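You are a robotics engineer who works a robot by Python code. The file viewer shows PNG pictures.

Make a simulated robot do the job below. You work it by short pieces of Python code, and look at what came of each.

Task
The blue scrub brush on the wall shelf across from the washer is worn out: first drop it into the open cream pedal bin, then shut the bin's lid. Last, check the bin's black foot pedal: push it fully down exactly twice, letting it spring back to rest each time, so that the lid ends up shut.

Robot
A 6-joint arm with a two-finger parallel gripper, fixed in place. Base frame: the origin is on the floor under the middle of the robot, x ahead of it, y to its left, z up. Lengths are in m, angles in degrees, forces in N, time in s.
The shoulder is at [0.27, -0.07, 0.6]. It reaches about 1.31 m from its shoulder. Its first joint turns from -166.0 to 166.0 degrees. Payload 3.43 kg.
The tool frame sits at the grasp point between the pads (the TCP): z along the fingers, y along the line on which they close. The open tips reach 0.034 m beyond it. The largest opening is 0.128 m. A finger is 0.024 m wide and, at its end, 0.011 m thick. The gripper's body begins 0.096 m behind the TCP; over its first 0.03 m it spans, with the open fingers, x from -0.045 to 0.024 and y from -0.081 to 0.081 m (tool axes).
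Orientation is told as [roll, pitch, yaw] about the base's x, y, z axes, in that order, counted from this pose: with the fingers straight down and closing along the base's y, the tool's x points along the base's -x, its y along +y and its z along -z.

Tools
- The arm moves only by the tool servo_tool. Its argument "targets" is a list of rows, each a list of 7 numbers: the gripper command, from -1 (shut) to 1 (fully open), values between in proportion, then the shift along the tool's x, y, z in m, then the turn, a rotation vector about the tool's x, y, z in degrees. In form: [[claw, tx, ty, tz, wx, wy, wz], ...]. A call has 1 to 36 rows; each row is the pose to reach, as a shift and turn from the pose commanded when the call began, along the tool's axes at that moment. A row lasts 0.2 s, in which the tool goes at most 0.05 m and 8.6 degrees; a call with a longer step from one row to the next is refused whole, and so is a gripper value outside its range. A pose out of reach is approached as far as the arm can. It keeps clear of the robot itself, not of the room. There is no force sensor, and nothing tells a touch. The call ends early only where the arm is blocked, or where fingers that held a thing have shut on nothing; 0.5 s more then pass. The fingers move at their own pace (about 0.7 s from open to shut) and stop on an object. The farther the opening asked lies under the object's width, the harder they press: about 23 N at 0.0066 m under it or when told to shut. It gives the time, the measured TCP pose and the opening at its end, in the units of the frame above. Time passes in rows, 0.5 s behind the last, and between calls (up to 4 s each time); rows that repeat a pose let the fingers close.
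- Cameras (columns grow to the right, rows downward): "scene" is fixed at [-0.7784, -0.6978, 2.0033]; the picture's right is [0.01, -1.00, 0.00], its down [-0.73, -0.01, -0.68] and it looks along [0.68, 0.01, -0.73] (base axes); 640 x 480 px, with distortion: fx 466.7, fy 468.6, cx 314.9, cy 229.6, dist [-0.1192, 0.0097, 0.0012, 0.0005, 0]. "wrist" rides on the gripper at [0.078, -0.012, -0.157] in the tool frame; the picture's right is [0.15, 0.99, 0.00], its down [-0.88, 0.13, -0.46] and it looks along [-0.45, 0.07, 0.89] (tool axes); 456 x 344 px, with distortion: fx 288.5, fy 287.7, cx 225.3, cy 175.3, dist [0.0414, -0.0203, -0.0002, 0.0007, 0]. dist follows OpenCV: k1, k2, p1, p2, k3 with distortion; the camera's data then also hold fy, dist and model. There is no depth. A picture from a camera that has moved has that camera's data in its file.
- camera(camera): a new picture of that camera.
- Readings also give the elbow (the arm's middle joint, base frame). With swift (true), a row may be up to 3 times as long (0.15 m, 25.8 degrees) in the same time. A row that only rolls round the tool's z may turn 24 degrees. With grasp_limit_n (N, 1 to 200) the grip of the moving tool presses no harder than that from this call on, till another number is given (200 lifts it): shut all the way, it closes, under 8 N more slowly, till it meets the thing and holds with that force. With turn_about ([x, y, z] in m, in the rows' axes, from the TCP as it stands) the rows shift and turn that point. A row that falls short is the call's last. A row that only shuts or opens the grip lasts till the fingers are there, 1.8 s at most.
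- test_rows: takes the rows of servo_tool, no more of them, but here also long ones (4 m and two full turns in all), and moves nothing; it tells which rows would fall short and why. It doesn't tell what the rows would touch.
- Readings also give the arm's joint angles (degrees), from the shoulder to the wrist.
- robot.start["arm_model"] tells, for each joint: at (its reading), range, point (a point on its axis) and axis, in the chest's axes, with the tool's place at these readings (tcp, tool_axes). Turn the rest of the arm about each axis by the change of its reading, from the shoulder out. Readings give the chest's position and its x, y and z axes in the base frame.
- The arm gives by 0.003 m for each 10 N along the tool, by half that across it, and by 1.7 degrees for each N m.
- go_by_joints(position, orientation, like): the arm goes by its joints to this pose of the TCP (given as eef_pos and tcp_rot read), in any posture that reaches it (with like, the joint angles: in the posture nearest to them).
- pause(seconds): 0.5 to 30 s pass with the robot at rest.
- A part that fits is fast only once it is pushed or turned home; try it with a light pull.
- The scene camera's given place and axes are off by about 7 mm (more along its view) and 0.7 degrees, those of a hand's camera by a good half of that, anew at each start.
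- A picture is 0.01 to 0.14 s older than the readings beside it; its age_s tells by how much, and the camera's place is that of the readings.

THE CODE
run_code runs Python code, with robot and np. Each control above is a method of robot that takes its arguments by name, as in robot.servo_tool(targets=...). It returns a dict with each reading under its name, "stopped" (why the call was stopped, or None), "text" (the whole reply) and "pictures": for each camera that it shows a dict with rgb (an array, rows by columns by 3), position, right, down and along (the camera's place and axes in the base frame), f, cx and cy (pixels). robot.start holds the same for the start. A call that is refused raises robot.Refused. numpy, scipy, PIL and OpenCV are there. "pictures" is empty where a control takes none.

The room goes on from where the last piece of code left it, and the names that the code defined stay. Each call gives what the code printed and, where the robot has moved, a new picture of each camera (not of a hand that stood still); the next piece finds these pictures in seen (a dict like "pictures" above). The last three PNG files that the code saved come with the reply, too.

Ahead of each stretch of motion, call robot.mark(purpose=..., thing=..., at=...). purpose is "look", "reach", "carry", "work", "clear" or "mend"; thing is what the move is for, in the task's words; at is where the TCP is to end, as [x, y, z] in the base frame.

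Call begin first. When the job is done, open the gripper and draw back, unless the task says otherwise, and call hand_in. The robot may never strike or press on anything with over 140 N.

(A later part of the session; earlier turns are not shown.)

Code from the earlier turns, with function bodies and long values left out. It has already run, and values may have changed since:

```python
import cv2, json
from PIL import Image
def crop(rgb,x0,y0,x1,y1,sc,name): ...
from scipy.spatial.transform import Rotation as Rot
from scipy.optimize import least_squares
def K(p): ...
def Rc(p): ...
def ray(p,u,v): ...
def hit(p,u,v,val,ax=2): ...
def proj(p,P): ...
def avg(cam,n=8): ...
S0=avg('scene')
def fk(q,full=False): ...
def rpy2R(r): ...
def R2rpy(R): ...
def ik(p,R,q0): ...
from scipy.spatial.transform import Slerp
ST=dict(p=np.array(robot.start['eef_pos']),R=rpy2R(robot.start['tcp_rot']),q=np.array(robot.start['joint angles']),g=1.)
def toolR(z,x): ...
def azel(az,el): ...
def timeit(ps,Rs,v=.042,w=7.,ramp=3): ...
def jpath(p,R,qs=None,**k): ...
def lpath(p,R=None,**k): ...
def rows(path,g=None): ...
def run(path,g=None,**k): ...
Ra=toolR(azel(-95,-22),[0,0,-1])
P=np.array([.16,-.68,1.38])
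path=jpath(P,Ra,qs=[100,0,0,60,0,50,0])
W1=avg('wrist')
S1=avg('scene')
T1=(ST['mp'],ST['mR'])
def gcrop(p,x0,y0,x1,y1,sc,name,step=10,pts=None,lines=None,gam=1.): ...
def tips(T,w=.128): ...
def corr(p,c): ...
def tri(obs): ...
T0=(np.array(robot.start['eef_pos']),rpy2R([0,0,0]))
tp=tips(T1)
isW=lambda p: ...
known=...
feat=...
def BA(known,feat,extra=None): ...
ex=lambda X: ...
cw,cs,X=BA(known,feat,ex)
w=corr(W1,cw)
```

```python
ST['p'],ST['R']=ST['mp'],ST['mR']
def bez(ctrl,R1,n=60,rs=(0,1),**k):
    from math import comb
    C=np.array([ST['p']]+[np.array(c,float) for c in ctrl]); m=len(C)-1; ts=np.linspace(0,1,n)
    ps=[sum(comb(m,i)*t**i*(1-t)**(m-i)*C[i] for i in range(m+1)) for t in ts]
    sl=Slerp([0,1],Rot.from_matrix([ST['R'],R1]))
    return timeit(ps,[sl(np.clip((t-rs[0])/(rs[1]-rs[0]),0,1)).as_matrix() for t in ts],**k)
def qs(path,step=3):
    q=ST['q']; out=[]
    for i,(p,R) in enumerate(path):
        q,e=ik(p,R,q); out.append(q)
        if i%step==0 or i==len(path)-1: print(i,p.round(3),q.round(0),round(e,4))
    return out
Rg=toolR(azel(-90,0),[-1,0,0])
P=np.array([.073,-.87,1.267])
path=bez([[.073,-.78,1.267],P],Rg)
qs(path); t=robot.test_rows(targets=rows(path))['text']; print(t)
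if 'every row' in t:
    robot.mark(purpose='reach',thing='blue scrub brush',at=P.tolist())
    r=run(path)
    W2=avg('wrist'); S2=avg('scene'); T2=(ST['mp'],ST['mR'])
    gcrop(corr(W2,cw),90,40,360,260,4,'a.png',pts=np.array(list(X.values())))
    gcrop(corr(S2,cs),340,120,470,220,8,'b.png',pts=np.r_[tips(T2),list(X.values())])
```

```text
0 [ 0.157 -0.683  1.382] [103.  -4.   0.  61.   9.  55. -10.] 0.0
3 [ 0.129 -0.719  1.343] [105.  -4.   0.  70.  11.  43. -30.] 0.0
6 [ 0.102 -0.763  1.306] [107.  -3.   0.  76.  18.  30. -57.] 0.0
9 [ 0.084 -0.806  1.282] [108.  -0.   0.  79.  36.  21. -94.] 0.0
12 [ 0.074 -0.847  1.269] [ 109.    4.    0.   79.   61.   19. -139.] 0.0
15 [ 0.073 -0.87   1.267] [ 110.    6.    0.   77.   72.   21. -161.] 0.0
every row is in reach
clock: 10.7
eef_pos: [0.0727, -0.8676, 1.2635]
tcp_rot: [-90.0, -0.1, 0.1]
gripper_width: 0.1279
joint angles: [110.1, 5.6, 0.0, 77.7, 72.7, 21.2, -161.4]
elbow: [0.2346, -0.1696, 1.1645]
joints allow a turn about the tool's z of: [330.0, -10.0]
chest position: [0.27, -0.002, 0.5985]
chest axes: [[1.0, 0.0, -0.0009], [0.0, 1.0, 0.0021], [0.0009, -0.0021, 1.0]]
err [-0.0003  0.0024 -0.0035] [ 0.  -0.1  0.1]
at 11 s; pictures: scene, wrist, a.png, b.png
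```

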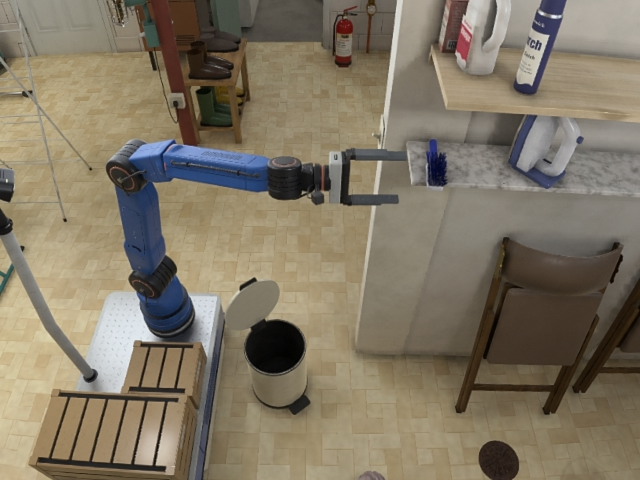

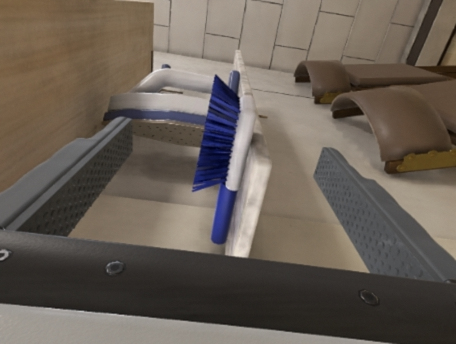

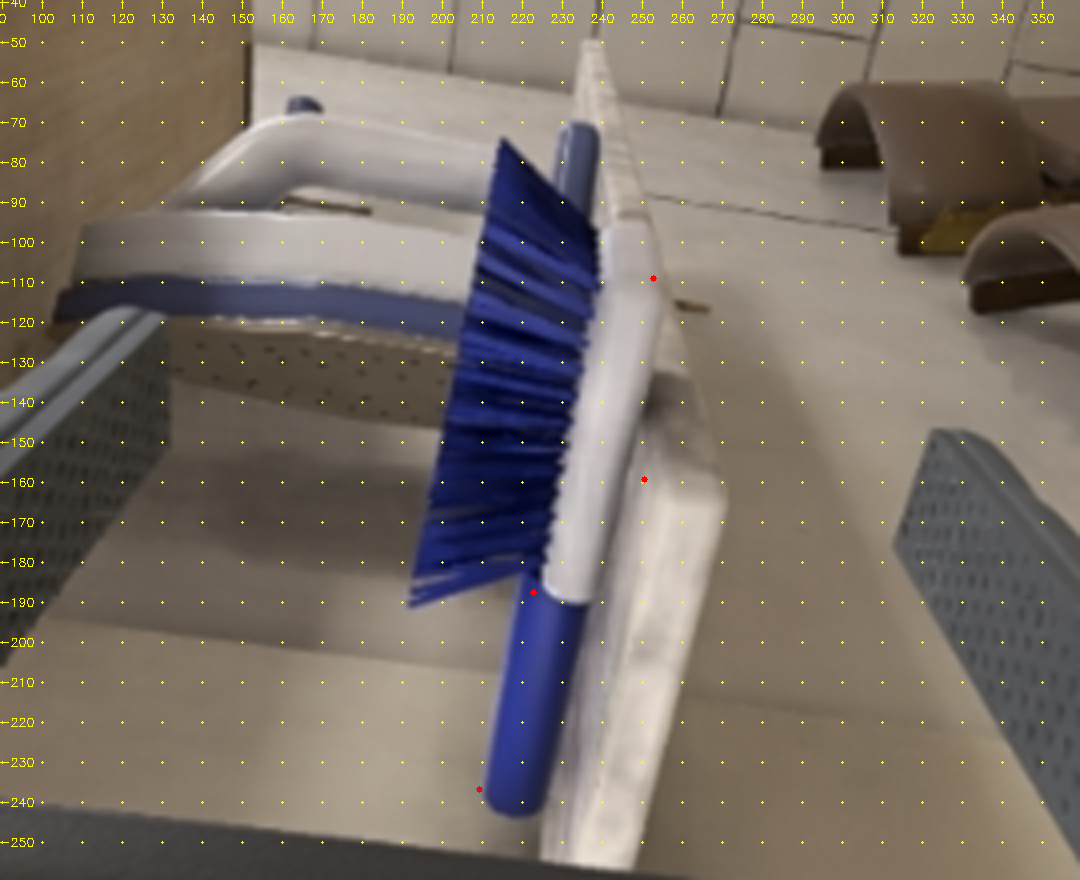

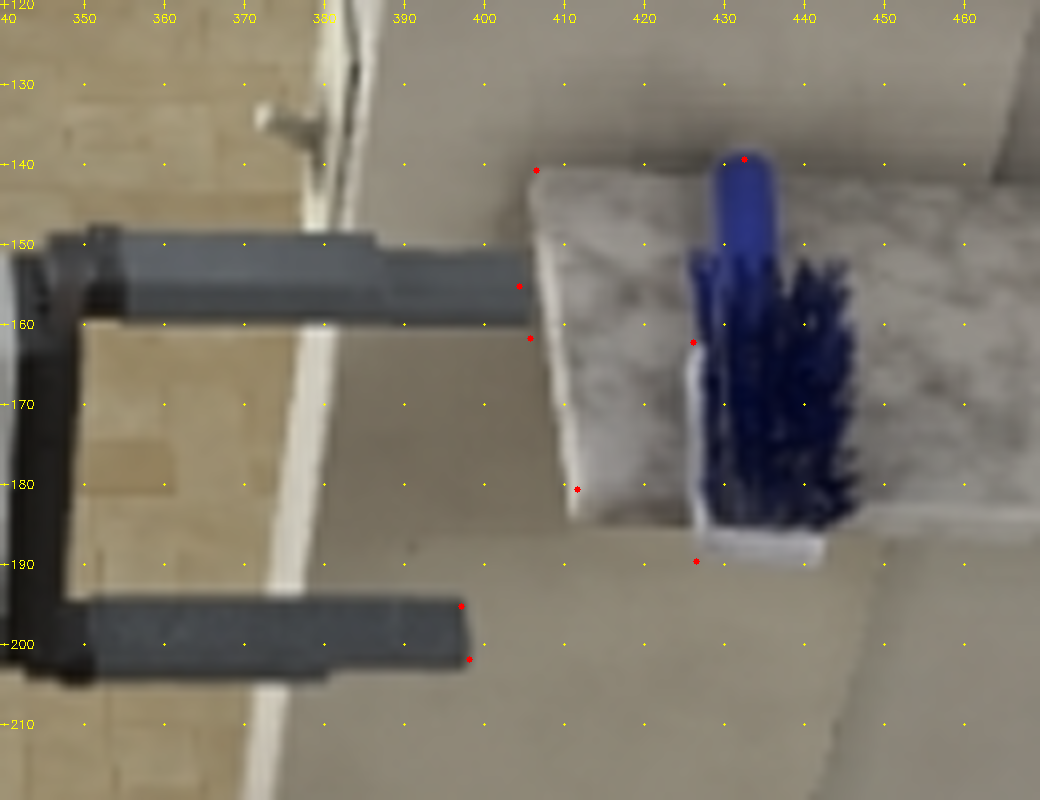

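```python
tp2=tips(T2); print(proj(S2,tp2))
feat['shelfFL'].append((W2,(253,161)))
feat['shelfFLb']=[(W1,(202,41)),(W2,(271,163)),(S1,(411,184.8))]
feat['headNearFrontBot'].append((W2,(255,111)))
feat['headNearBackTop'].append((W2,(224.5,188.5)))
feat['handleEndTop'].append((W2,(210.5,239)))
feat['headFarFrontBot']=[(W2,(251,94.5)),(S1,(442,190))]
known+=[(S2,tp2[1],(406.2,160.3)),(S2,tp2[2],(397.2,194.2))]
ex=lambda X:[(X['shelfFL'][2]-X['shelfBL'][2])/.001,(X['shelfFL'][2]-X['headNearFrontBot'][2])/.002,(X['headFarFrontBot'][2]-X['headNearFrontBot'][2])/.002]
cw,cs,X=BA(known,feat,ex)
w=corr(W2,cw)
print('bristle top',[hit(w,*q,-.985,1) for q in[(210,100),(205,120),(200,145)]])
print('shelf front',hit(corr(S2,cs),639,191,X['shelfFL'][2]),hit(corr(S2,cs),460,182.8,X['shelfFL'][2]))
for az in(-90,-93,-96):
  for el in(0,-3,-6):
    R=toolR(azel(az,el),[-1,0,0]); print(az,el,ik(np.array([.073,-.98,1.265]),R,ST['q'])[0].round(0))
```

```text
[[405.7682 155.5216]
 [407.1131 162.0594]
 [398.7665 195.6924]
 [399.8821 202.3102]]
cost 14.71615352750474 max 1.785973242103296 cw [-0.0015  0.0042  0.0076] [0.4041 0.0034 0.075 ] cs [-0.002  -0.0025 -0.0032] [-0.2863  0.2275 -0.0753]
shelfFL [ 0.0947 -0.933   1.2389]
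shelfBL [ 0.2593 -0.942   1.2386]
headNearFrontBot [ 0.061  -0.9645  1.2408]
headNearBackTop [ 0.1478 -0.9756  1.2549]
handleEndTop [ 0.2396 -1.006   1.2597]
upFL [ 0.0087 -0.9486  1.517 ]
upFLb [ 0.0081 -0.9501  1.5014]
shelfFLb [ 0.095  -0.9342  1.2236]
headFarFrontBot [ 0.0548 -1.0021  1.2424]
bristle top [array([ 0.0618, -0.985 ,  1.2809]), array([ 0.0812, -0.985 ,  1.2834]), array([ 0.1072, -0.985 ,  1.2855])]
shelf front [ 0.0729 -1.5364  1.2389] [ 0.0887 -1.0546  1.2389]
-90 0 [ 107.   18.    0.   62.   59.   20. -147.]
-90 -3 [ 107.   18.    0.   59.   48.   23. -137.]
-90 -6 [ 107.   19.    0.   57.   40.   26. -129.]
-93 0 [ 106.   17.    0.   62.   51.   16. -140.]
-93 -3 [ 106.   18.    0.   60.   40.   20. -129.]
-93 -6 [ 105.   18.    0.   57.   32.   24. -122.]
-96 0 [ 104.   17.    0.   63.   40.   13. -129.]
-96 -3 [ 104.   17.    0.   60.   30.   17. -119.]
-96 -6 [ 104.   18.    0.   58.   23.   22. -113.]
at 11 s; pictures: none, as the robot has not moved
```

```python
P=np.array([.073,-.984,1.269])
path=lpath(P,v=.03)
robot.mark(purpose='reach',thing='blue scrub brush',at=P.tolist())
r=run(path,g=np.linspace(1,.25,len(path)))
W3=avg('wrist',3)
gcrop(corr(W3,cw),90,60,360,280,4,'a.png',pts=np.array(list(X.values())))
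```

```text
clock: 12.5
eef_pos: [0.0746, -0.9843, 1.2642]
tcp_rot: [-90.1, -0.1, 0.1]
gripper_width: 0.0799
joint angles: [106.7, 18.0, 0.0, 61.1, 58.5, 19.9, -146.7]
elbow: [0.2062, -0.2773, 1.1315]
joints allow a turn about the tool's z of: [320.0, -20.0]
chest position: [0.27, -0.0023, 0.5986]
chest axes: [[1.0, 0.0, -0.0009], [0.0, 1.0, 0.0027], [0.0009, -0.0027, 1.0]]
err [ 0.0016 -0.0003 -0.0048] [-0.1 -0.1  0.1]
at 13 s; pictures: scene, wrist, a.png
```

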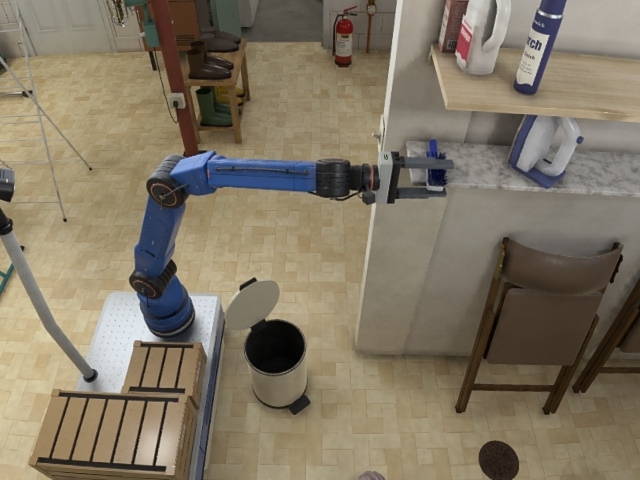

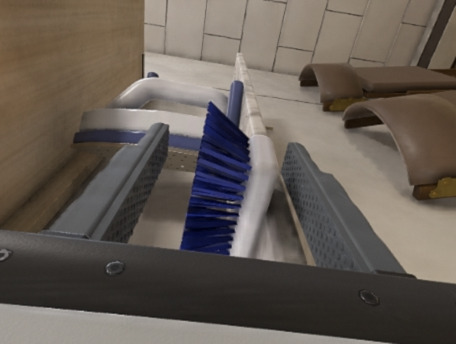

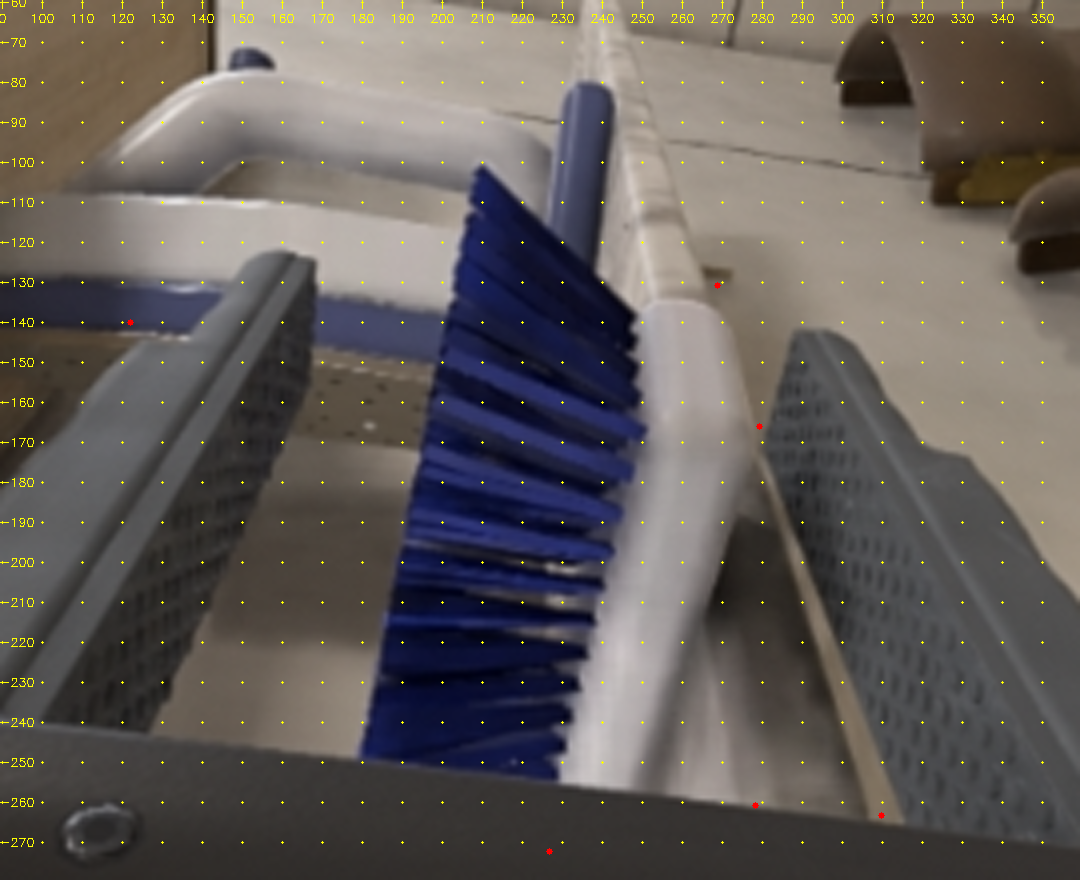

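```python
r=run([(ST['p'],ST['R'])],g=-1)
s=corr(S0,cs)
gcrop(s,215,270,325,420,7,'a.png',gam=.7)
```

```text
clock: 14.0
eef_pos: [0.0722, -0.9857, 1.2651]
tcp_rot: [-90.0, 0.2, 0.0]
gripper_width: 0.0407
joint angles: [106.7, 18.1, 0.0, 60.8, 57.6, 20.1, -146.1]
elbow: [0.2072, -0.281, 1.1338]
joints allow a turn about the tool's z of: [320.0, -20.0]
chest position: [0.27, -0.0024, 0.5986]
chest axes: [[1.0, 0.0, -0.0009], [0.0, 1.0, 0.0028], [0.0009, -0.0028, 1.0]]
err [-0.0008 -0.0017 -0.0039] [ 0.   0.2 -0. ]
at 14 s; pictures: scene, wrist, a.png
```

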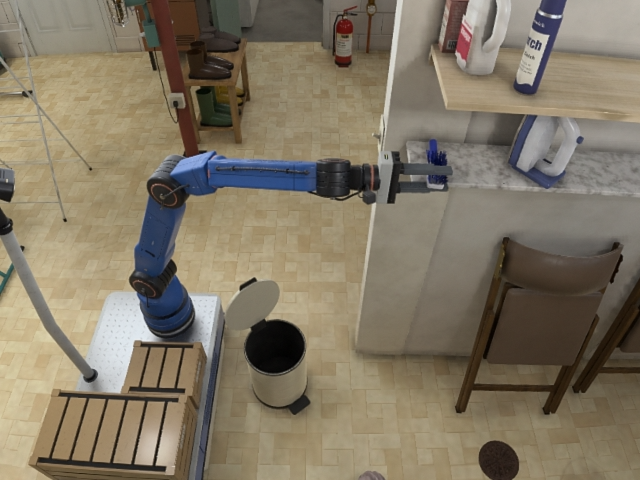

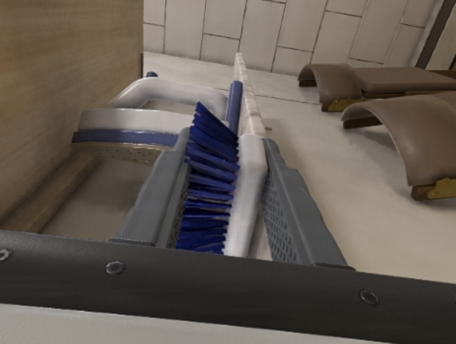

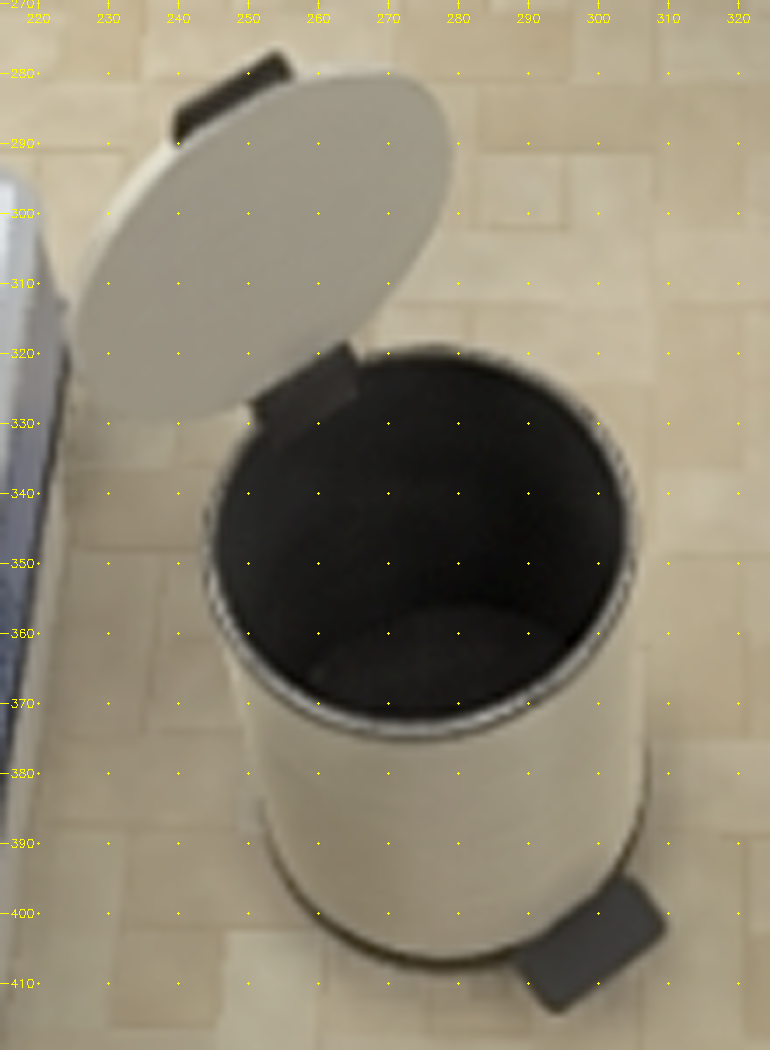

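```python
def px(a,b,x0=215,y0=270,sc=7): return (x0+(a+.5)/sc-.5,y0+(b+.5)/sc-.5)
rimS=[px(*q) for q in [(205,545),(222,625),(280,697),(345,732),(410,742),(490,728),(570,678),(620,605),(637,525),(615,448),(560,388),(500,356),(430,345),(232,452)]]
baseS=[px(*q) for q in [(262,830),(295,895),(360,952),(440,972),(500,963),(635,858),(650,790)]]
lidS=[px(*q) for q in [(72,330),(85,385),(150,422),(220,412),(375,310),(430,230),(455,150),(435,92),(375,72),(310,82),(180,150),(120,215),(88,270)]]
pedS=[px(*q) for q in [(512,958),(556,1014),(668,926),(626,872)]]
def circfit(P):
    r=least_squares(lambda x:np.hypot(P[:,0]-x[0],P[:,1]-x[1])-x[2],[*P[:,:2].mean(0),.12]); return r.x,r.fun.std()
for nm,s in(('raw',S0),('corr',corr(S0,cs))):
    print(nm,'base',circfit(np.array([hit(s,*q,0) for q in baseS])))
    for z in(.28,.3,.32,.34): print(z,circfit(np.array([hit(s,*q,z) for q in rimS])))
    print('pedal',np.array([hit(s,*q,.03) for q in pedS]))
    print('wall',[hit(s,*q,0) for q in [(356,351),(405,354),(465,356)]])
    print('platform',[hit(s,*q,.35) for q in [(219,295),(205,400)]],[hit(s,*q,0) for q in [(224,330),(209,470)]])
```

```text
raw base (array([ 0.1409, -0.5285,  0.1273]), np.float64(0.0008979594540494282))
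0.28 (array([ 0.1659, -0.5229,  0.1284]), np.float64(0.0013765994170126343))
0.3 (array([ 0.1549, -0.5249,  0.1269]), np.float64(0.001360623099284875))
0.32 (array([ 0.1439, -0.527 ,  0.1254]), np.float64(0.0013446467815571204))
0.34 (array([ 0.133 , -0.529 ,  0.1239]), np.float64(0.001328670463829343))
pedal [[ 0.0108 -0.5725  0.03  ]
 [-0.0243 -0.601   0.03  ]
 [ 0.0326 -0.6686  0.03  ]
 [ 0.0676 -0.6416  0.03  ]]
wall [array([ 0.2967, -0.8827,  0.    ]), array([ 0.281, -1.115,  0.   ]), array([ 0.2682, -1.4023,  0.    ])]
platform [array([ 0.3674, -0.2739,  0.35  ]), array([-0.1   , -0.2873,  0.35  ])] [array([ 0.4026, -0.2388,  0.    ]), array([-0.2549, -0.261 ,  0.    ])]
corr base (array([ 0.1308, -0.5359,  0.1273]), np.float64(0.000886255809402331))
0.28 (array([ 0.1566, -0.5293,  0.1281]), np.float64(0.001268495754600365))
0.3 (array([ 0.1458, -0.5312,  0.1266]), np.float64(0.0012538087068975187))
0.32 (array([ 0.135 , -0.5332,  0.1251]), np.float64(0.0012391216591946276))
0.34 (array([ 0.1242, -0.5351,  0.1237]), np.float64(0.0012244346114917803))
pedal [[ 0.0008 -0.5795  0.03  ]
 [-0.0342 -0.6079  0.03  ]
 [ 0.0226 -0.6756  0.03  ]
 [ 0.0575 -0.6487  0.03  ]]
wall [array([ 0.2859, -0.8902,  0.    ]), array([ 0.2703, -1.1226,  0.    ]), array([ 0.2576, -1.4103,  0.    ])]
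platform [array([ 0.3575, -0.2811,  0.35  ]), array([-0.1081, -0.293 ,  0.35  ])] [array([ 0.3911, -0.2474,  0.    ]), array([-0.2644, -0.2677,  0.    ])]
at 14 s; pictures: none, as the robot has not moved
```

```python
from scipy.interpolate import PchipInterpolator, CubicSpline
def way(ps,R1,fr,**k):
    C=np.array([ST['p']]+[np.array(c,float) for c in ps]); d=np.r_[0,np.cumsum(np.linalg.norm(np.diff(C,axis=0),axis=1)**.75)]
    ts=np.linspace(0,d[-1],150); sp=PchipInterpolator(d,C); f=PchipInterpolator(d,np.r_[0,fr])
    sl=Slerp([0,1],Rot.from_matrix([ST['R'],R1]))
    return timeit(list(sp(ts)),[sl(np.clip(f(t),0,1)).as_matrix() for t in ts],**k)
Rd=toolR(azel(150,-60),azel(150,30))
BC=np.array([.126,-.536,0])
P=BC+azel(150,0)*.05+[0,0,.62]
path=way([[.064,-.975,1.298],[.055,-.87,1.295],[.06,-.68,1.08],P],Rd,[0,.1,.5,1])
qs(path,2); print(len(path),robot.test_rows(targets=rows(path))['text'])
hl=ST['R'].T@(np.array([.24,-1.006,1.25])-ST['mp'])
print(np.array([p+R@hl for p,R in path])[::2])
```

```text
0 [ 0.071 -0.983  1.278] [ 107.   19.    0.   59.   54.   21. -142.] 0.0
2 [ 0.058 -0.938  1.297] [ 108.   15.    0.   60.   46.   24. -134.] 0.0
4 [ 0.055 -0.856  1.292] [ 109.    7.    0.   67.   27.   31. -117.] 0.0
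6 [ 0.056 -0.79   1.244] [ 109.    1.    0.   74.   10.   38. -103.] 0.0
8 [ 0.057 -0.74   1.179] [107.  -2.   0.  81.  -2.  44. -94.] 0.0
10 [ 0.059 -0.696  1.108] [105.  -5.   0.  88. -11.  49. -86.] 0.0
12 [ 0.061 -0.656  1.036] [104.  -6.   0.  95. -18.  54. -79.] 0.0
14 [ 0.064 -0.619  0.962] [102.  -7.   0. 102. -23.  59. -73.] 0.0
16 [ 0.068 -0.587  0.886] [101.  -6.   0. 109. -26.  61. -68.] 0.0
18 [ 0.072 -0.559  0.808] [100.  -3.   0. 115. -29.  62. -62.] 0.0
20 [ 0.076 -0.535  0.729] [ 99.   1.   0. 121. -31.  62. -56.] 0.0
22 [ 0.081 -0.517  0.652] [ 99.   7.   0. 125. -32.  61. -51.] 0.0
24 [ 0.083 -0.511  0.62 ] [ 99.  10.   0. 126. -33.  60. -48.] 0.0
25 every row is in reach
[[ 0.2383 -1.0036  1.2632]
 [ 0.2258 -0.9613  1.2813]
 [ 0.2202 -0.8888  1.2721]
 [ 0.2174 -0.8339  1.2165]
 [ 0.2144 -0.7927  1.1416]
 [ 0.2112 -0.7555  1.0613]
 [ 0.2082 -0.7188  0.9789]
 [ 0.2062 -0.6838  0.8947]
 [ 0.2051 -0.6511  0.8093]
 [ 0.2049 -0.6214  0.723 ]
 [ 0.2054 -0.5951  0.6361]
 [ 0.2066 -0.5735  0.5534]
 [ 0.2073 -0.5655  0.5185]]
at 14 s; pictures: scene, wrist
```

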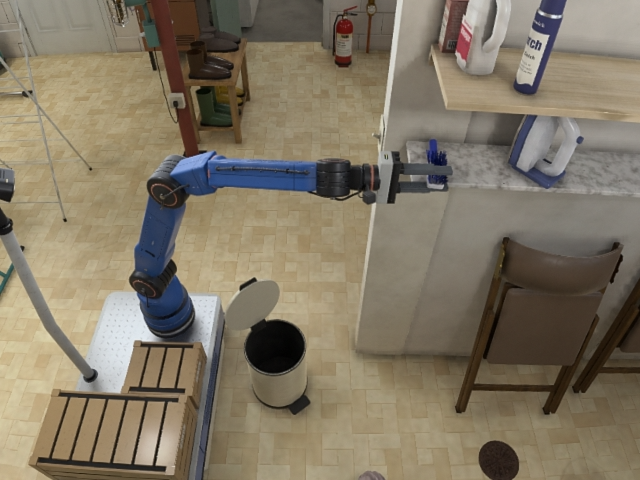

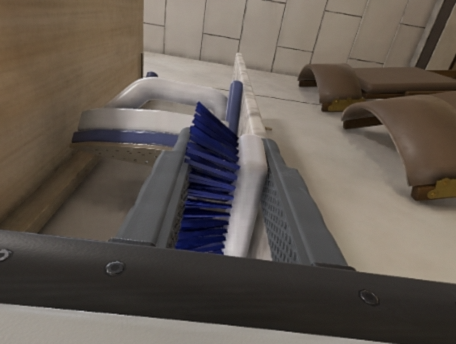

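```python
P=BC+azel(150,0)*.057+[0,0,.60]
path=way([[.064,-.975,1.300],[.055,-.87,1.297],[.06,-.68,1.08],P],Rd,[0,.1,.5,1])
robot.mark(purpose='carry',thing='blue scrub brush',at=P.tolist())
r=run(path)
W4=avg('wrist'); S4=avg('scene'); T4=(ST['mp'],ST['mR'])
def circ(c,r,z,n=60): t=np.linspace(0,2*np.pi,n); return np.c_[c[0]+r*np.cos(t),c[1]+r*np.sin(t),np.full(n,z)]
gcrop(corr(W4,cw),0,0,456,300,3,'a.png',step=20,lines=[circ(BC,.125,.325)])
gcrop(corr(S4,cs),215,230,335,420,5,'b.png',pts=tips(T4,.04))
```

```text
clock: 20.4
eef_pos: [0.0788, -0.5088, 0.5969]
tcp_rot: [-0.3, 29.9, -30.0]
gripper_width: 0.0407
joint angles: [99.4, 10.7, 0.0, 128.2, -33.8, 57.2, -46.8]
elbow: [0.2472, -0.2156, 1.1557]
joints allow a turn about the tool's z of: [220.0, -120.0]
chest position: [0.2701, -0.002, 0.5985]
chest axes: [[1.0, 0.0, -0.001], [0.0, 1.0, 0.0021], [0.001, -0.0021, 1.0]]
err [ 0.0022 -0.0013 -0.0031] [-0.28  0.04  0.15]
at 20 s; pictures: scene, wrist, a.png, b.png
```

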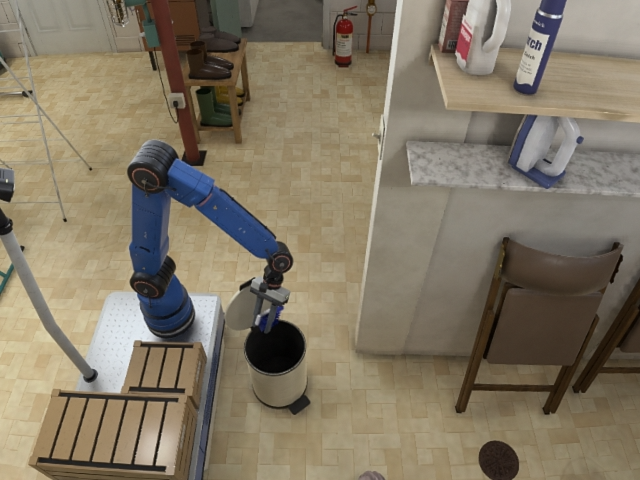

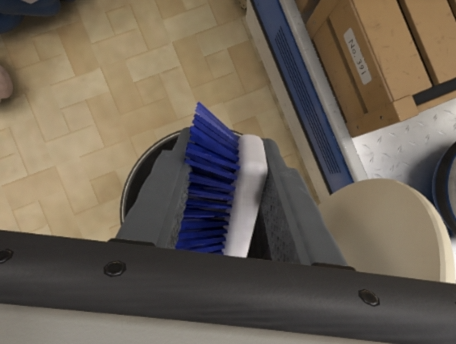

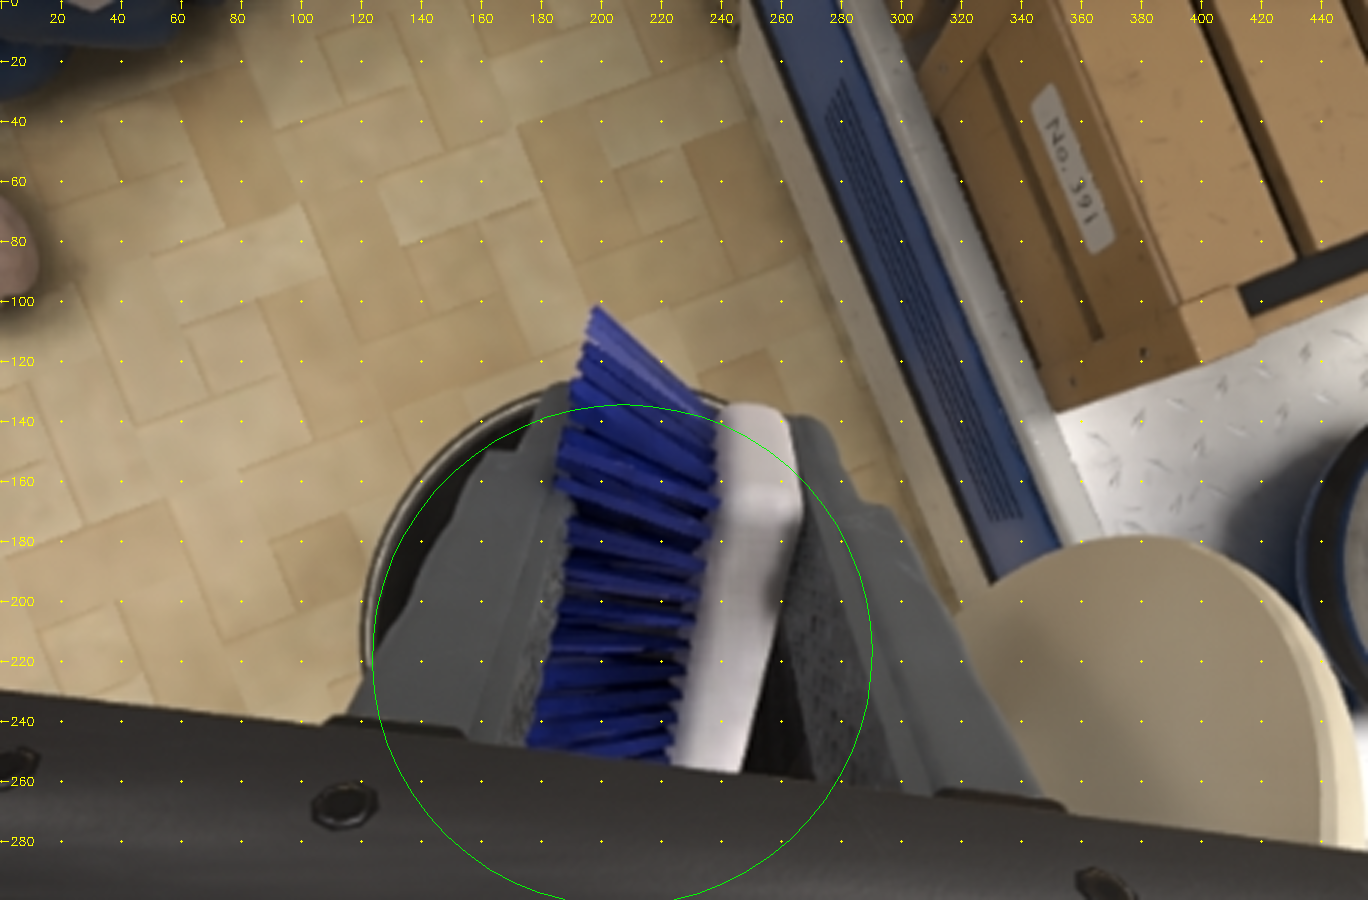

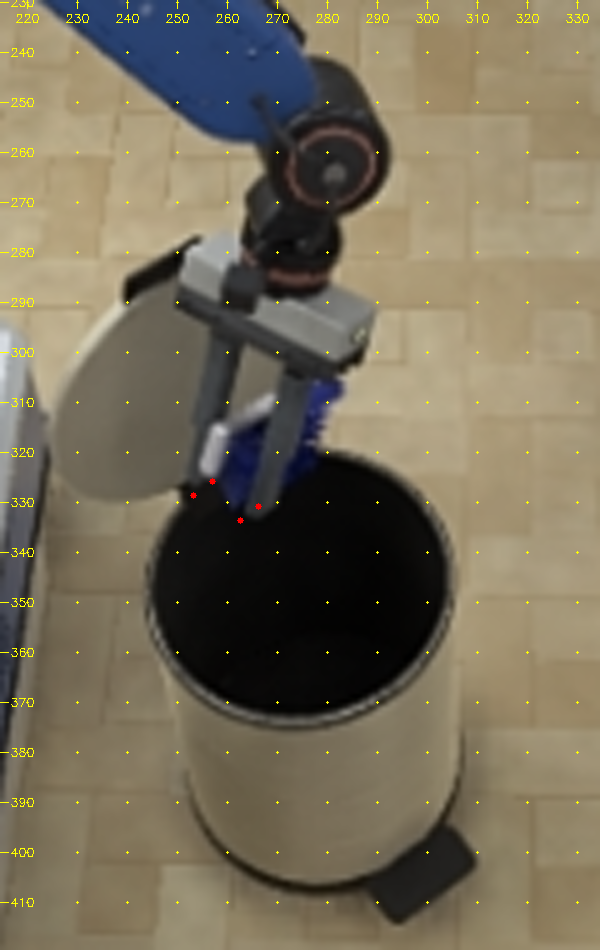

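```python
def ortho(p,x0,x1,y0,y1,res=.002,z=0):
    xs=np.arange(x1,x0,-res); ys=np.arange(y1,y0,-res); Y,Xx=np.meshgrid(ys,xs)
    uv=proj(p,np.c_[Xx.ravel(),Y.ravel(),np.full(Y.size,z)]).reshape(*Y.shape,2).astype(np.float32)
    return cv2.remap(p['rgb'],uv[...,0],uv[...,1],cv2.INTER_CUBIC)
def fmatch(Wp,uv,h=.08,Sp=None):
    Sp=S1 if Sp is None else Sp
    c=hit(corr(Wp,cw),*uv,0)
    a=ortho(corr(Wp,cw),c[0]-h,c[0]+h,c[1]-h,c[1]+h); b=ortho(corr(Sp,cs),c[0]-h-.04,c[0]+h+.04,c[1]-h-.04,c[1]+h+.04)
    g=lambda im,s:(lambda z:cv2.GaussianBlur(z,(0,0),s)-cv2.GaussianBlur(z,(0,0),12))(im[...,2].astype(np.float32))
    m=cv2.matchTemplate(g(b,.5),g(a,1.3),cv2.TM_CCOEFF_NORMED); _,mx,_,(j,i)=cv2.minMaxLoc(m)
    d=np.array([(20-i)*.002,(20-j)*.002,0]); print(c,d,round(mx,2))
    return c,proj(corr(Sp,cs),c+d)[0],mx
W0=robot.start['pictures']['wrist']
fl=[]
for Wp,uv in[(W4,(70,160)),(W4,(130,75)),(W4,(200,50)),(W0,(230,100)),(W0,(220,180)),(W0,(100,60))]:
    c,suv,mx=fmatch(Wp,uv,.09 if Wp is W4 else .15)
    if mx>.6: n='fl%d'%len(fl); fl.append(n); feat[n]=[(Wp,uv),(S1,tuple(suv))]
ex2=lambda X:ex(X)+[X[n][2]/.001 for n in fl]
cw,cs,X=BA(known,feat,ex2)
s=corr(S0,cs); w=corr(W4,cw)
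print('base',circfit(np.array([hit(s,*q,0) for q in baseS])))
rimW=[px(*q,0,0,3) for q in[(362,660),(360,600),(380,525),(425,460),(480,416),(535,391),(710,393)]]
for z in(.31,.32,.33,.34):
    c,_=circfit(np.array([hit(s,*q,z) for q in rimS])); Pw=np.array([hit(w,*q,z) for q in rimW]); print(z,c,np.hypot(*(Pw[:,:2]-c[:2]).T)-c[2])
```

```text
[-0.1156 -0.8136  0.    ] [ 0.014 -0.002  0.   ] 0.82
[-0.2683 -0.5925  0.    ] [ 0.014 -0.004  0.   ] 0.4
[-0.2665 -0.3955  0.    ] [-0.004 -0.004  0.   ] 0.23
[ 1.0824 -0.3315  0.    ] [0.016 0.    0.   ] 0.91
[ 1.4185 -0.3223  0.    ] [0.018 0.004 0.   ] 0.89
[ 1.0142 -0.7958  0.    ] [ 0.02  -0.002  0.   ] 0.89
cost 19.389557109510044 max 1.7162916441025444 cw [-0.0019  0.0038  0.0074] [ 0.3286  0.12   -0.0622] cs [-0.0024 -0.0081 -0.009 ] [-0.5895  0.2075  0.0326]
shelfFL [ 0.0947 -0.9335  1.2387]
shelfBL [ 0.2594 -0.9424  1.2383]
headNearFrontBot [ 0.061  -0.9653  1.2407]
headNearBackTop [ 0.148  -0.9762  1.2546]
handleEndTop [ 0.24   -1.0066  1.2592]
upFL [ 0.0093 -0.9495  1.518 ]
upFLb [ 0.0087 -0.951   1.5024]
shelfFLb [ 0.095  -0.9347  1.2235]
headFarFrontBot [ 0.0548 -1.0029  1.2422]
fl0 [-0.1128 -0.8129  0.0001]
fl1 [ 1.0839 -0.3304  0.0001]
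fl2 [ 1.4203 -0.3195  0.    ]
fl3 [ 1.0173 -0.7952  0.0001]
base (array([ 0.1224, -0.5332,  0.1276]), np.float64(0.0008933179907500018))
0.31 [ 0.1336 -0.5299  0.126 ] [0.0158 0.0204 0.0244 0.0254 0.0249 0.0237 0.0177]
0.32 [ 0.1282 -0.5309  0.1252] [0.0108 0.0146 0.0179 0.0184 0.0179 0.0168 0.0125]
0.33 [ 0.1229 -0.5319  0.1245] [0.006  0.009  0.0114 0.0115 0.0108 0.0099 0.0074]
0.34 [ 0.1175 -0.5328  0.1238] [0.0013 0.0034 0.0049 0.0045 0.0038 0.0031 0.0024]
at 20 s; pictures: none, as the robot has not moved
```

```python
lidW=[px(*q,0,0,3) for q in[(965,605),(1020,568),(1080,543),(1150,536),(1215,556),(1265,610),(1303,700),(1320,800)]]
def lidframe(x):
    c=x[:3]; f=azel(x[3],0); a=np.radians(x[4]); u=f*np.cos(a)+np.array([0,0,1])*np.sin(a); t=np.cross([0,0,1],f); return c,u,t,np.cross(u,t)
def lres(x):
    c,u,t,n=lidframe(x); r=[]
    for p,L in((s,lidS),(w,lidW)):
        for q in L:
            d=ray(p,*q); Q=p['position']+d*((c-p['position'])@n)/(d@n); r.append(np.linalg.norm(Q-c)-x[5])
    return r
rr=least_squares(lres,[.24,-.44,.47,219,100,.125],x_scale=[.01,.01,.01,1,1,.01]); print(rr.x,np.std(rr.fun))
LC,LU,LT,LN=lidframe(rr.x); print('bottom',LC-LU*rr.x[5],'top',LC+LU*rr.x[5],LN)
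BC=np.array([.116,-.533,0])
P=BC+azel(150,0)*.058+[0,0,.33]
for nm,l in dict(handle=hl,bristle=[.035,-.02,.02],body=[-.045,.081,-.096],body2=[-.045,.081,-.16],wrist=[0,0,-.25],cam=[.1,0,-.14],tip=[.012,.05,.034]).items():
    Q=P+Rd@np.array(l); print(nm,Q,'r',np.linalg.norm((Q-BC)[:2]).round(3),'lid',((Q-LC)@LN).round(3))
```

```text
[  0.2237  -0.4495   0.4684 219.0564  93.8747   0.1251] 0.002269819063588617
bottom [ 0.2171 -0.4548  0.3436] top [ 0.2302 -0.4441  0.5933] [ 0.7748  0.6286 -0.0676]
handle [ 0.1904 -0.5585  0.2285] r 0.079 lid -0.078
bristle [ 0.0209 -0.5012  0.3302] r 0.1 lid -0.18
body [ 0.1816 -0.4773  0.3906] r 0.086 lid -0.045
body2 [ 0.2093 -0.4933  0.4461] r 0.101 lid -0.037
wrist [ 0.174  -0.5665  0.5465] r 0.067 lid -0.117
cam [ 0.0514 -0.4957  0.5012] r 0.075 lid -0.165
tip [ 0.067  -0.447   0.3066] r 0.099 lid -0.109
at 20 s; pictures: none, as the robot has not moved
```

```python
P=BC+azel(150,0)*.052+azel(240,0)*.005+[0,0,.335]
robot.mark(purpose='carry',thing='blue scrub brush',at=P.tolist())
path=lpath(P); n=len(path)
r=run(path+[path[-1]]*2,g=[-1]*(n+1)+[.2])
```

```text
clock: 23.0
eef_pos: [0.0688, -0.5109, 0.3315]
tcp_rot: [0.3, 29.9, -29.8]
gripper_width: 0.0767
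joint angles: [100.5, 37.8, 0.0, 132.7, -56.6, 34.2, -16.4]
elbow: [0.2007, -0.4503, 1.0241]
joints allow a turn about the tool's z of: [190.0, -150.0]
chest position: [0.27, -0.0024, 0.5985]
chest axes: [[1.0, -0.0001, -0.0009], [0.0001, 1.0, 0.0029], [0.0009, -0.0029, 1.0]]
err [ 0.0003  0.0004 -0.0035] [ 0.18 -0.22  0.05]
at 23 s; pictures: scene, wrist
```

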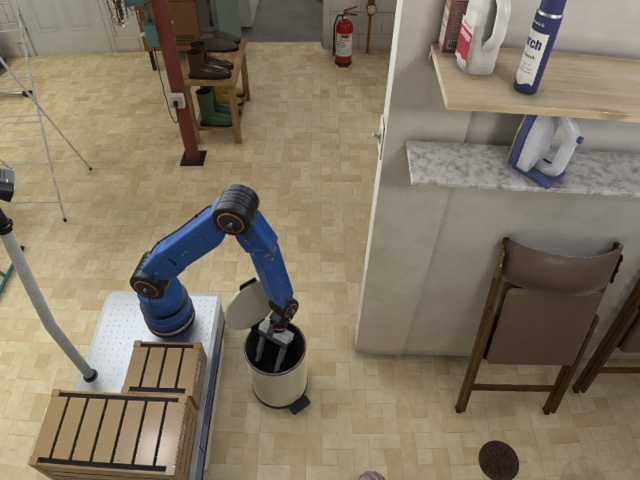

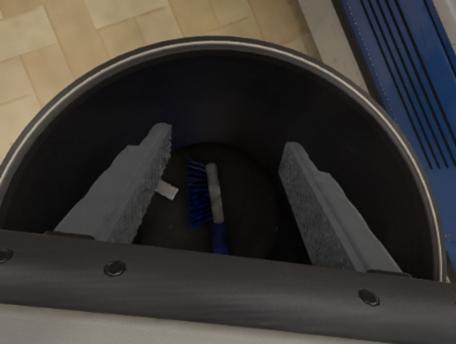

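```python
W5=avg('wrist'); S5=avg('scene'); T5=(ST['mp'],ST['mR'])
w5=corr(W5,cw)
gcrop(w5,0,0,456,300,3,'a.png',step=20,lines=[circ(BC,.123,.343),circ(BC,.115,.03)],gam=.6)
gcrop(w5,130,130,290,260,7,'b.png',gam=.55)
print([hit(w5,*q,.03) for q in[(160,180),(178,190),(172,200),(156,191)]])
```

```text
[array([ 0.0355, -0.5848,  0.03  ]), array([ 0.0612, -0.5646,  0.03  ]), array([ 0.0724, -0.5794,  0.03  ]), array([ 0.0494, -0.5971,  0.03  ])]
at 23 s; pictures: a.png, b.png
```

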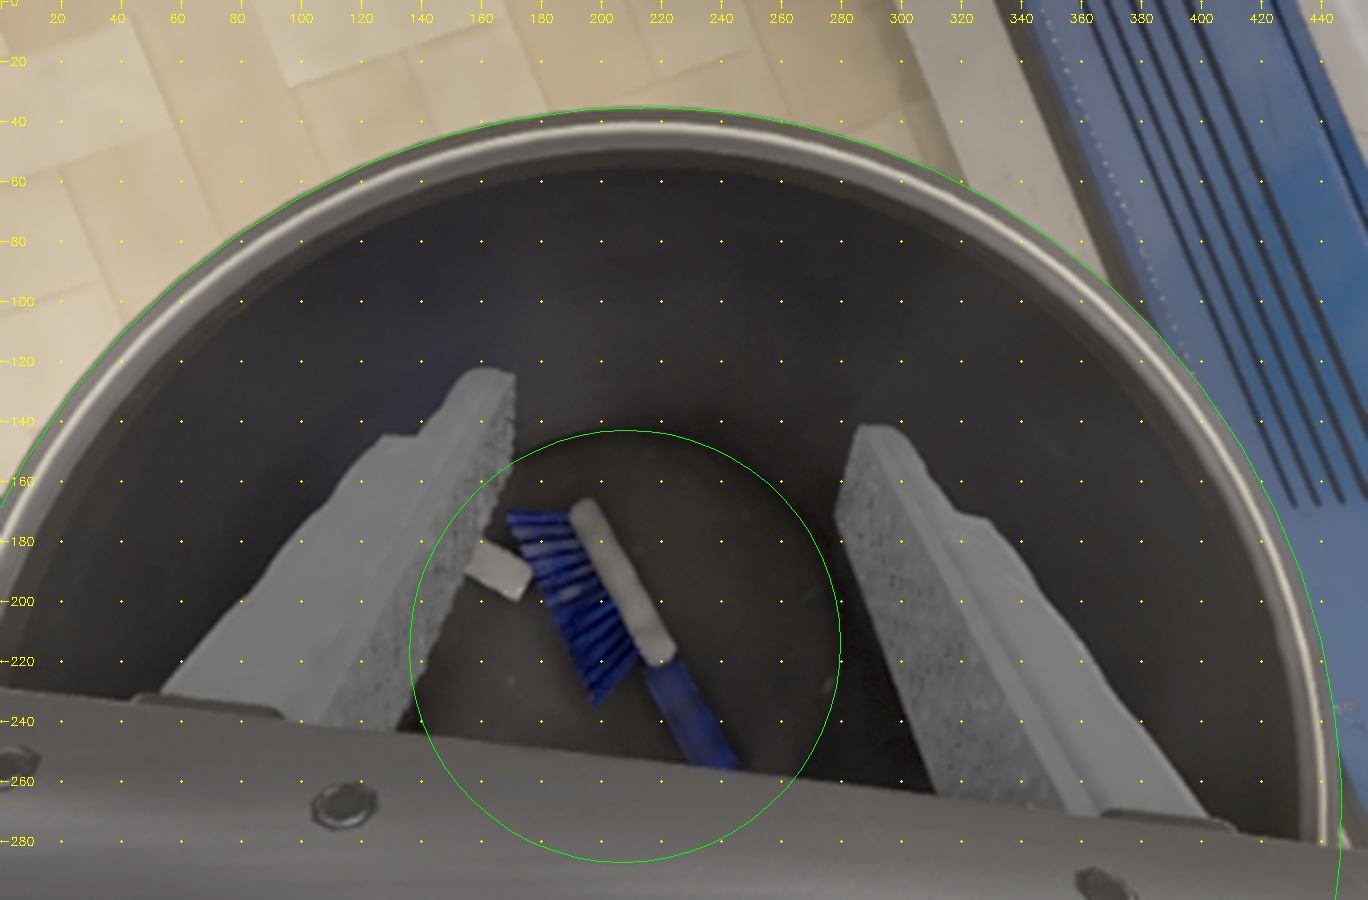

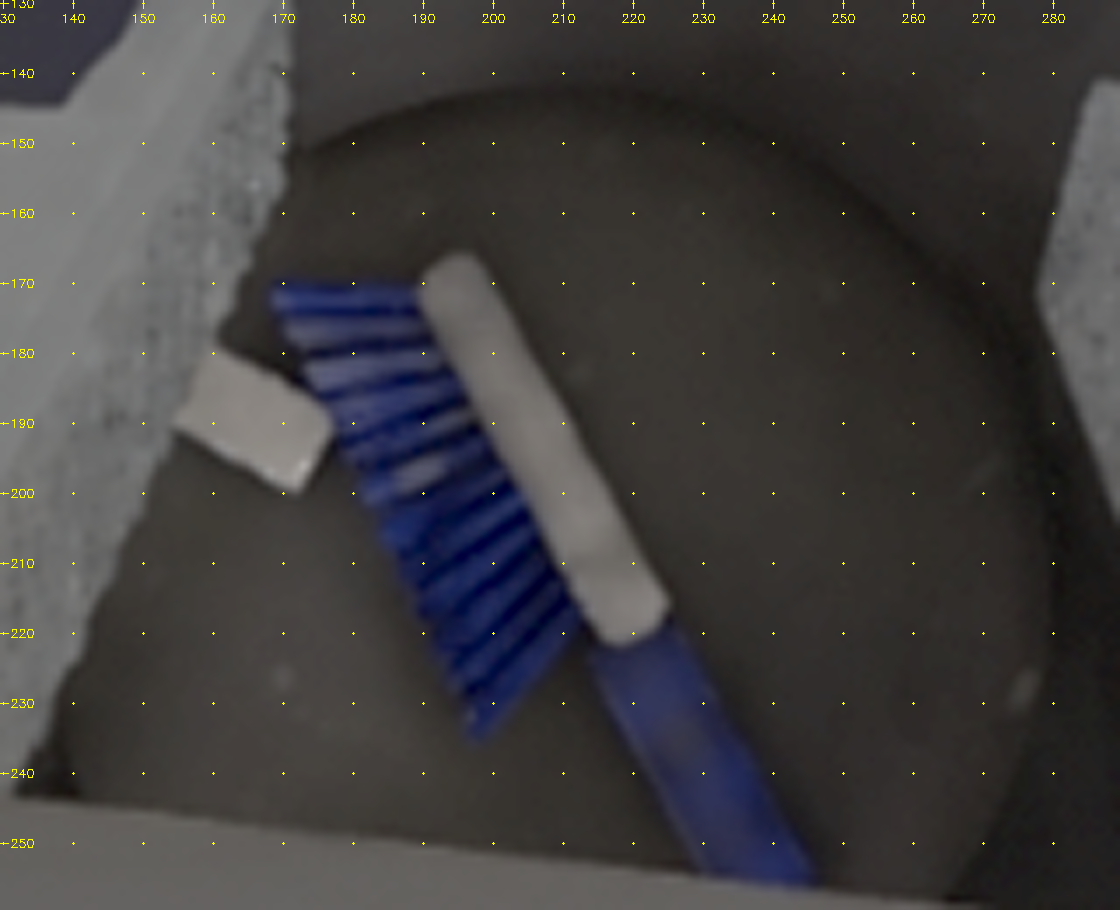

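```python
F=azel(219,0); TT=azel(129,0); Z=np.array([0,0,1.])
def loc(Q): Q=np.atleast_2d(Q)-BC; return np.c_[Q@F,Q@TT,Q[:,2]]
def glob(r,t,z): return BC+F*r+TT*t+Z*z
def plane_hit(p,uv,c,n): d=ray(p,*uv); return p['position']+d*((c-p['position'])@n)/(d@n)
print('tab mid',loc(plane_hit(s,px(227,80),BC,TT)),'lid top',loc(plane_hit(s,px(235,110),BC,TT)),'hinge',loc(plane_hit(s,px(300,370),BC,TT)))
for z in(.02,.03,.04,.05): print(z,loc([hit(s,*q,z) for q in pedS]).round(3).tolist())
print('pink',hit(s,372,472,0),hit(w,12,85,0),hit(w,12,85,.1),hit(s,372,472,.1),'blue',hit(w,40,18,0),hit(w,40,18,.2))
H=glob(-.125,0,.35)
def lidpts(a):
    u=F*np.cos(np.radians(a))+Z*np.sin(np.radians(a)); n=np.cross(u,TT); n*=np.sign(n@(Z-F))
    t=np.linspace(0,2*np.pi,48); Q=H+np.outer(.125+.127*np.cos(t),u)+np.outer(.127*np.sin(t),TT)
    Q=np.r_[Q,[H+u*.27+TT*k for k in(-.035,0,.035)]]; return np.r_[Q,Q+n*.02]
SW=np.concatenate([lidpts(a) for a in range(0,100,5)]+[circ(BC,.125,z) for z in np.linspace(0,.34,12)])
def segd(a,b,Q): t=np.clip((Q-a)@(b-a)/((b-a)@(b-a)),0,1); return np.linalg.norm(Q-a-np.outer(t,b-a),axis=1).min()
def boxd(p,R,Q,lo=(-.045,-.085,-.18),hi=(.03,.085,-.096)):
    L=(Q-p)@R; return np.linalg.norm(np.maximum(0,np.maximum(np.array(lo)-L,L-np.array(hi))),axis=1).min()
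for tilt in(15,20,25,30,35,40):
  for xd in(F,TT):
    R=toolR(azel(39,-90+tilt),xd); p=glob(.158,0,.02)-R[:,2]*.034
    q,e=ik(p,R,[120,70,0,100,30,40,-100]); _,_,pt=fk(q,True)
    print(tilt,q.round(0),round(e,3),'upper %.3f fore %.3f body %.3f'%(segd(pt[1],pt[3],SW),min(segd(pt[4],pt[5],SW),segd(pt[3],pt[4],SW)),boxd(p,R,SW)),pt[5].round(2))
```

```text
tab mid [[-0.1439 -0.      0.6246]] lid top [[-0.1408 -0.      0.6012]] hinge [[-0.1172  0.      0.3692]]
0.02 [[0.12, 0.042, 0.02], [0.166, 0.042, 0.02], [0.164, -0.047, 0.02], [0.12, -0.048, 0.02]]
0.03 [[0.124, 0.044, 0.03], [0.169, 0.044, 0.03], [0.168, -0.045, 0.03], [0.123, -0.046, 0.03]]
0.04 [[0.127, 0.046, 0.04], [0.172, 0.046, 0.04], [0.171, -0.042, 0.04], [0.127, -0.043, 0.04]]
0.05 [[0.131, 0.048, 0.05], [0.175, 0.048, 0.05], [0.174, -0.04, 0.05], [0.13, -0.041, 0.05]]
pink [-0.2713 -0.9283  0.    ] [-0.3431 -0.8736  0.    ] [-0.2868 -0.8281  0.1   ] [-0.2964 -0.9168  0.1   ] blue [-0.4824 -0.7481  0.    ] [-0.3334 -0.6899  0.2   ]
15 [ 119.   69.    0.   99.   13.   26. -170.] 0.0 upper 0.128 fore 0.070 body 0.023 [-0.06 -0.68  0.3 ]
15 [119.  69.   0.  99.  13.  26. -80.] 0.0 upper 0.128 fore 0.070 body 0.000 [-0.06 -0.68  0.3 ]
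20 [ 119.   70.    0.   96.   13.   33. -171.] 0.0 upper 0.125 fore 0.087 body 0.035 [-0.08 -0.69  0.29]
20 [119.  70.   0.  96.  13.  33. -81.] 0.0 upper 0.125 fore 0.087 body 0.003 [-0.08 -0.69  0.29]
25 [ 120.   72.    0.   92.   13.   41. -171.] 0.0 upper 0.121 fore 0.101 body 0.047 [-0.1  -0.71  0.28]
25 [120.  72.   0.  92.  13.  41. -81.] 0.0 upper 0.121 fore 0.101 body 0.015 [-0.1  -0.71  0.28]
30 [ 121.   74.    0.   88.   14.   48. -171.] 0.0 upper 0.116 fore 0.112 body 0.059 [-0.12 -0.72  0.27]
30 [121.  74.   0.  88.  14.  48. -81.] 0.0 upper 0.116 fore 0.112 body 0.027 [-0.12 -0.72  0.27]
35 [ 121.   76.    0.   84.   14.   55. -172.] 0.0 upper 0.109 fore 0.119 body 0.071 [-0.13 -0.74  0.25]
35 [121.  76.   0.  84.  14.  55. -82.] 0.0 upper 0.109 fore 0.119 body 0.039 [-0.13 -0.74  0.25]
40 [ 122.   78.    0.   79.   14.   61. -172.] 0.0 upper 0.100 fore 0.124 body 0.082 [-0.15 -0.75  0.24]
40 [122.  78.   0.  79.  14.  61. -82.] 0.0 upper 0.100 fore 0.124 body 0.053 [-0.15 -0.75  0.24]
at 23 s; pictures: none, as the robot has not moved
```

```python
def Rt(tilt): return toolR(azel(39,-90+tilt),TT)
P=glob(-.146,0,.620)
path=way([glob(.012,.035,.56),glob(-.05,.012,.675),glob(-.115,0,.68),P],Rt(15),[.35,.8,1,1],v=.038)
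qs(path,1); t=robot.test_rows(targets=rows(path))['text']; print(t)
LP=lidpts(95)
for p,R in path: print(loc(p).round(3),'body %.3f'%boxd(p,R,LP),'fingers %.3f %.3f'%(boxd(p,R,LP,(-.012,.045,-.096),(.012,.06,.034)),boxd(p,R,LP,(-.012,-.06,-.096),(.012,-.045,.034))))
```

```text
0 [ 0.068 -0.512  0.344] [100.  37.   0. 133. -55.  35. -18.] 0.0
1 [ 0.069 -0.512  0.365] [101.  34.   0. 133. -52.  36. -22.] 0.0
2 [ 0.07  -0.513  0.399] [101.  30.   0. 132. -46.  38. -28.] 0.0
3 [ 0.072 -0.513  0.436] [102.  26.   0. 132. -40.  40. -35.] 0.0
4 [ 0.074 -0.513  0.473] [102.  22.   0. 131. -33.  44. -41.] 0.0
5 [ 0.078 -0.513  0.51 ] [103.  18.   0. 129. -27.  47. -47.] 0.0
6 [ 0.083 -0.513  0.548] [104.  15.   0. 128. -22.  51. -51.] 0.0
7 [ 0.09  -0.512  0.584] [105.  12.   0. 126. -16.  55. -55.] 0.0
8 [ 0.103 -0.509  0.619] [106.   9.   0. 124. -11.  60. -58.] 0.0
9 [ 0.12  -0.503  0.652] [106.   6.   0. 123.  -6.  64. -60.] 0.0
10 [ 0.147 -0.492  0.675] [107.   3.   0. 123.   1.  67. -60.] 0.0
11 [ 0.18  -0.476  0.679] [106.   0.   0. 126.   7.  67. -60.] 0.0
12 [ 0.211 -0.457  0.678] [104.  -2.   0. 129.  10.  66. -58.] 0.0
13 [ 0.225 -0.446  0.649] [103.  -2.   0. 132.  10.  62. -58.] 0.0
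14 [ 0.229 -0.442  0.629] [102.  -1.   0. 134.  11.  59. -58.] 0.0
15 [ 0.229 -0.441  0.62 ] [102.  -0.   0. 135.  11.  58. -58.] 0.0
every row is in reach
[[0.023 0.047 0.344]] body 0.068 fingers 0.084 0.181
[[0.023 0.046 0.365]] body 0.087 fingers 0.088 0.185
[[0.023 0.045 0.399]] body 0.069 fingers 0.093 0.191
[[0.022 0.044 0.436]] body 0.053 fingers 0.097 0.196
[[0.02  0.042 0.473]] body 0.058 fingers 0.106 0.202
[[0.017 0.039 0.51 ]] body 0.063 fingers 0.097 0.198
[[0.013 0.036 0.548]] body 0.069 fingers 0.098 0.200
[[0.007 0.032 0.584]] body 0.084 fingers 0.093 0.196
[[-0.005  0.027  0.619]] body 0.109 fingers 0.078 0.183
[[-0.022  0.021  0.652]] body 0.139 fingers 0.063 0.163
[[-0.049  0.012  0.675]] body 0.164 fingers 0.048 0.137
[[-0.086  0.004  0.679]] body 0.168 fingers 0.039 0.100
[[-0.122 -0.     0.678]] body 0.159 fingers 0.040 0.063
[[-0.139 -0.001  0.649]] body 0.127 fingers 0.025 0.043
[[-0.145 -0.     0.629]] body 0.106 fingers 0.025 0.040
[[-0.146  0.     0.62 ]] body 0.098 fingers 0.024 0.041
at 23 s; pictures: scene, wrist
```

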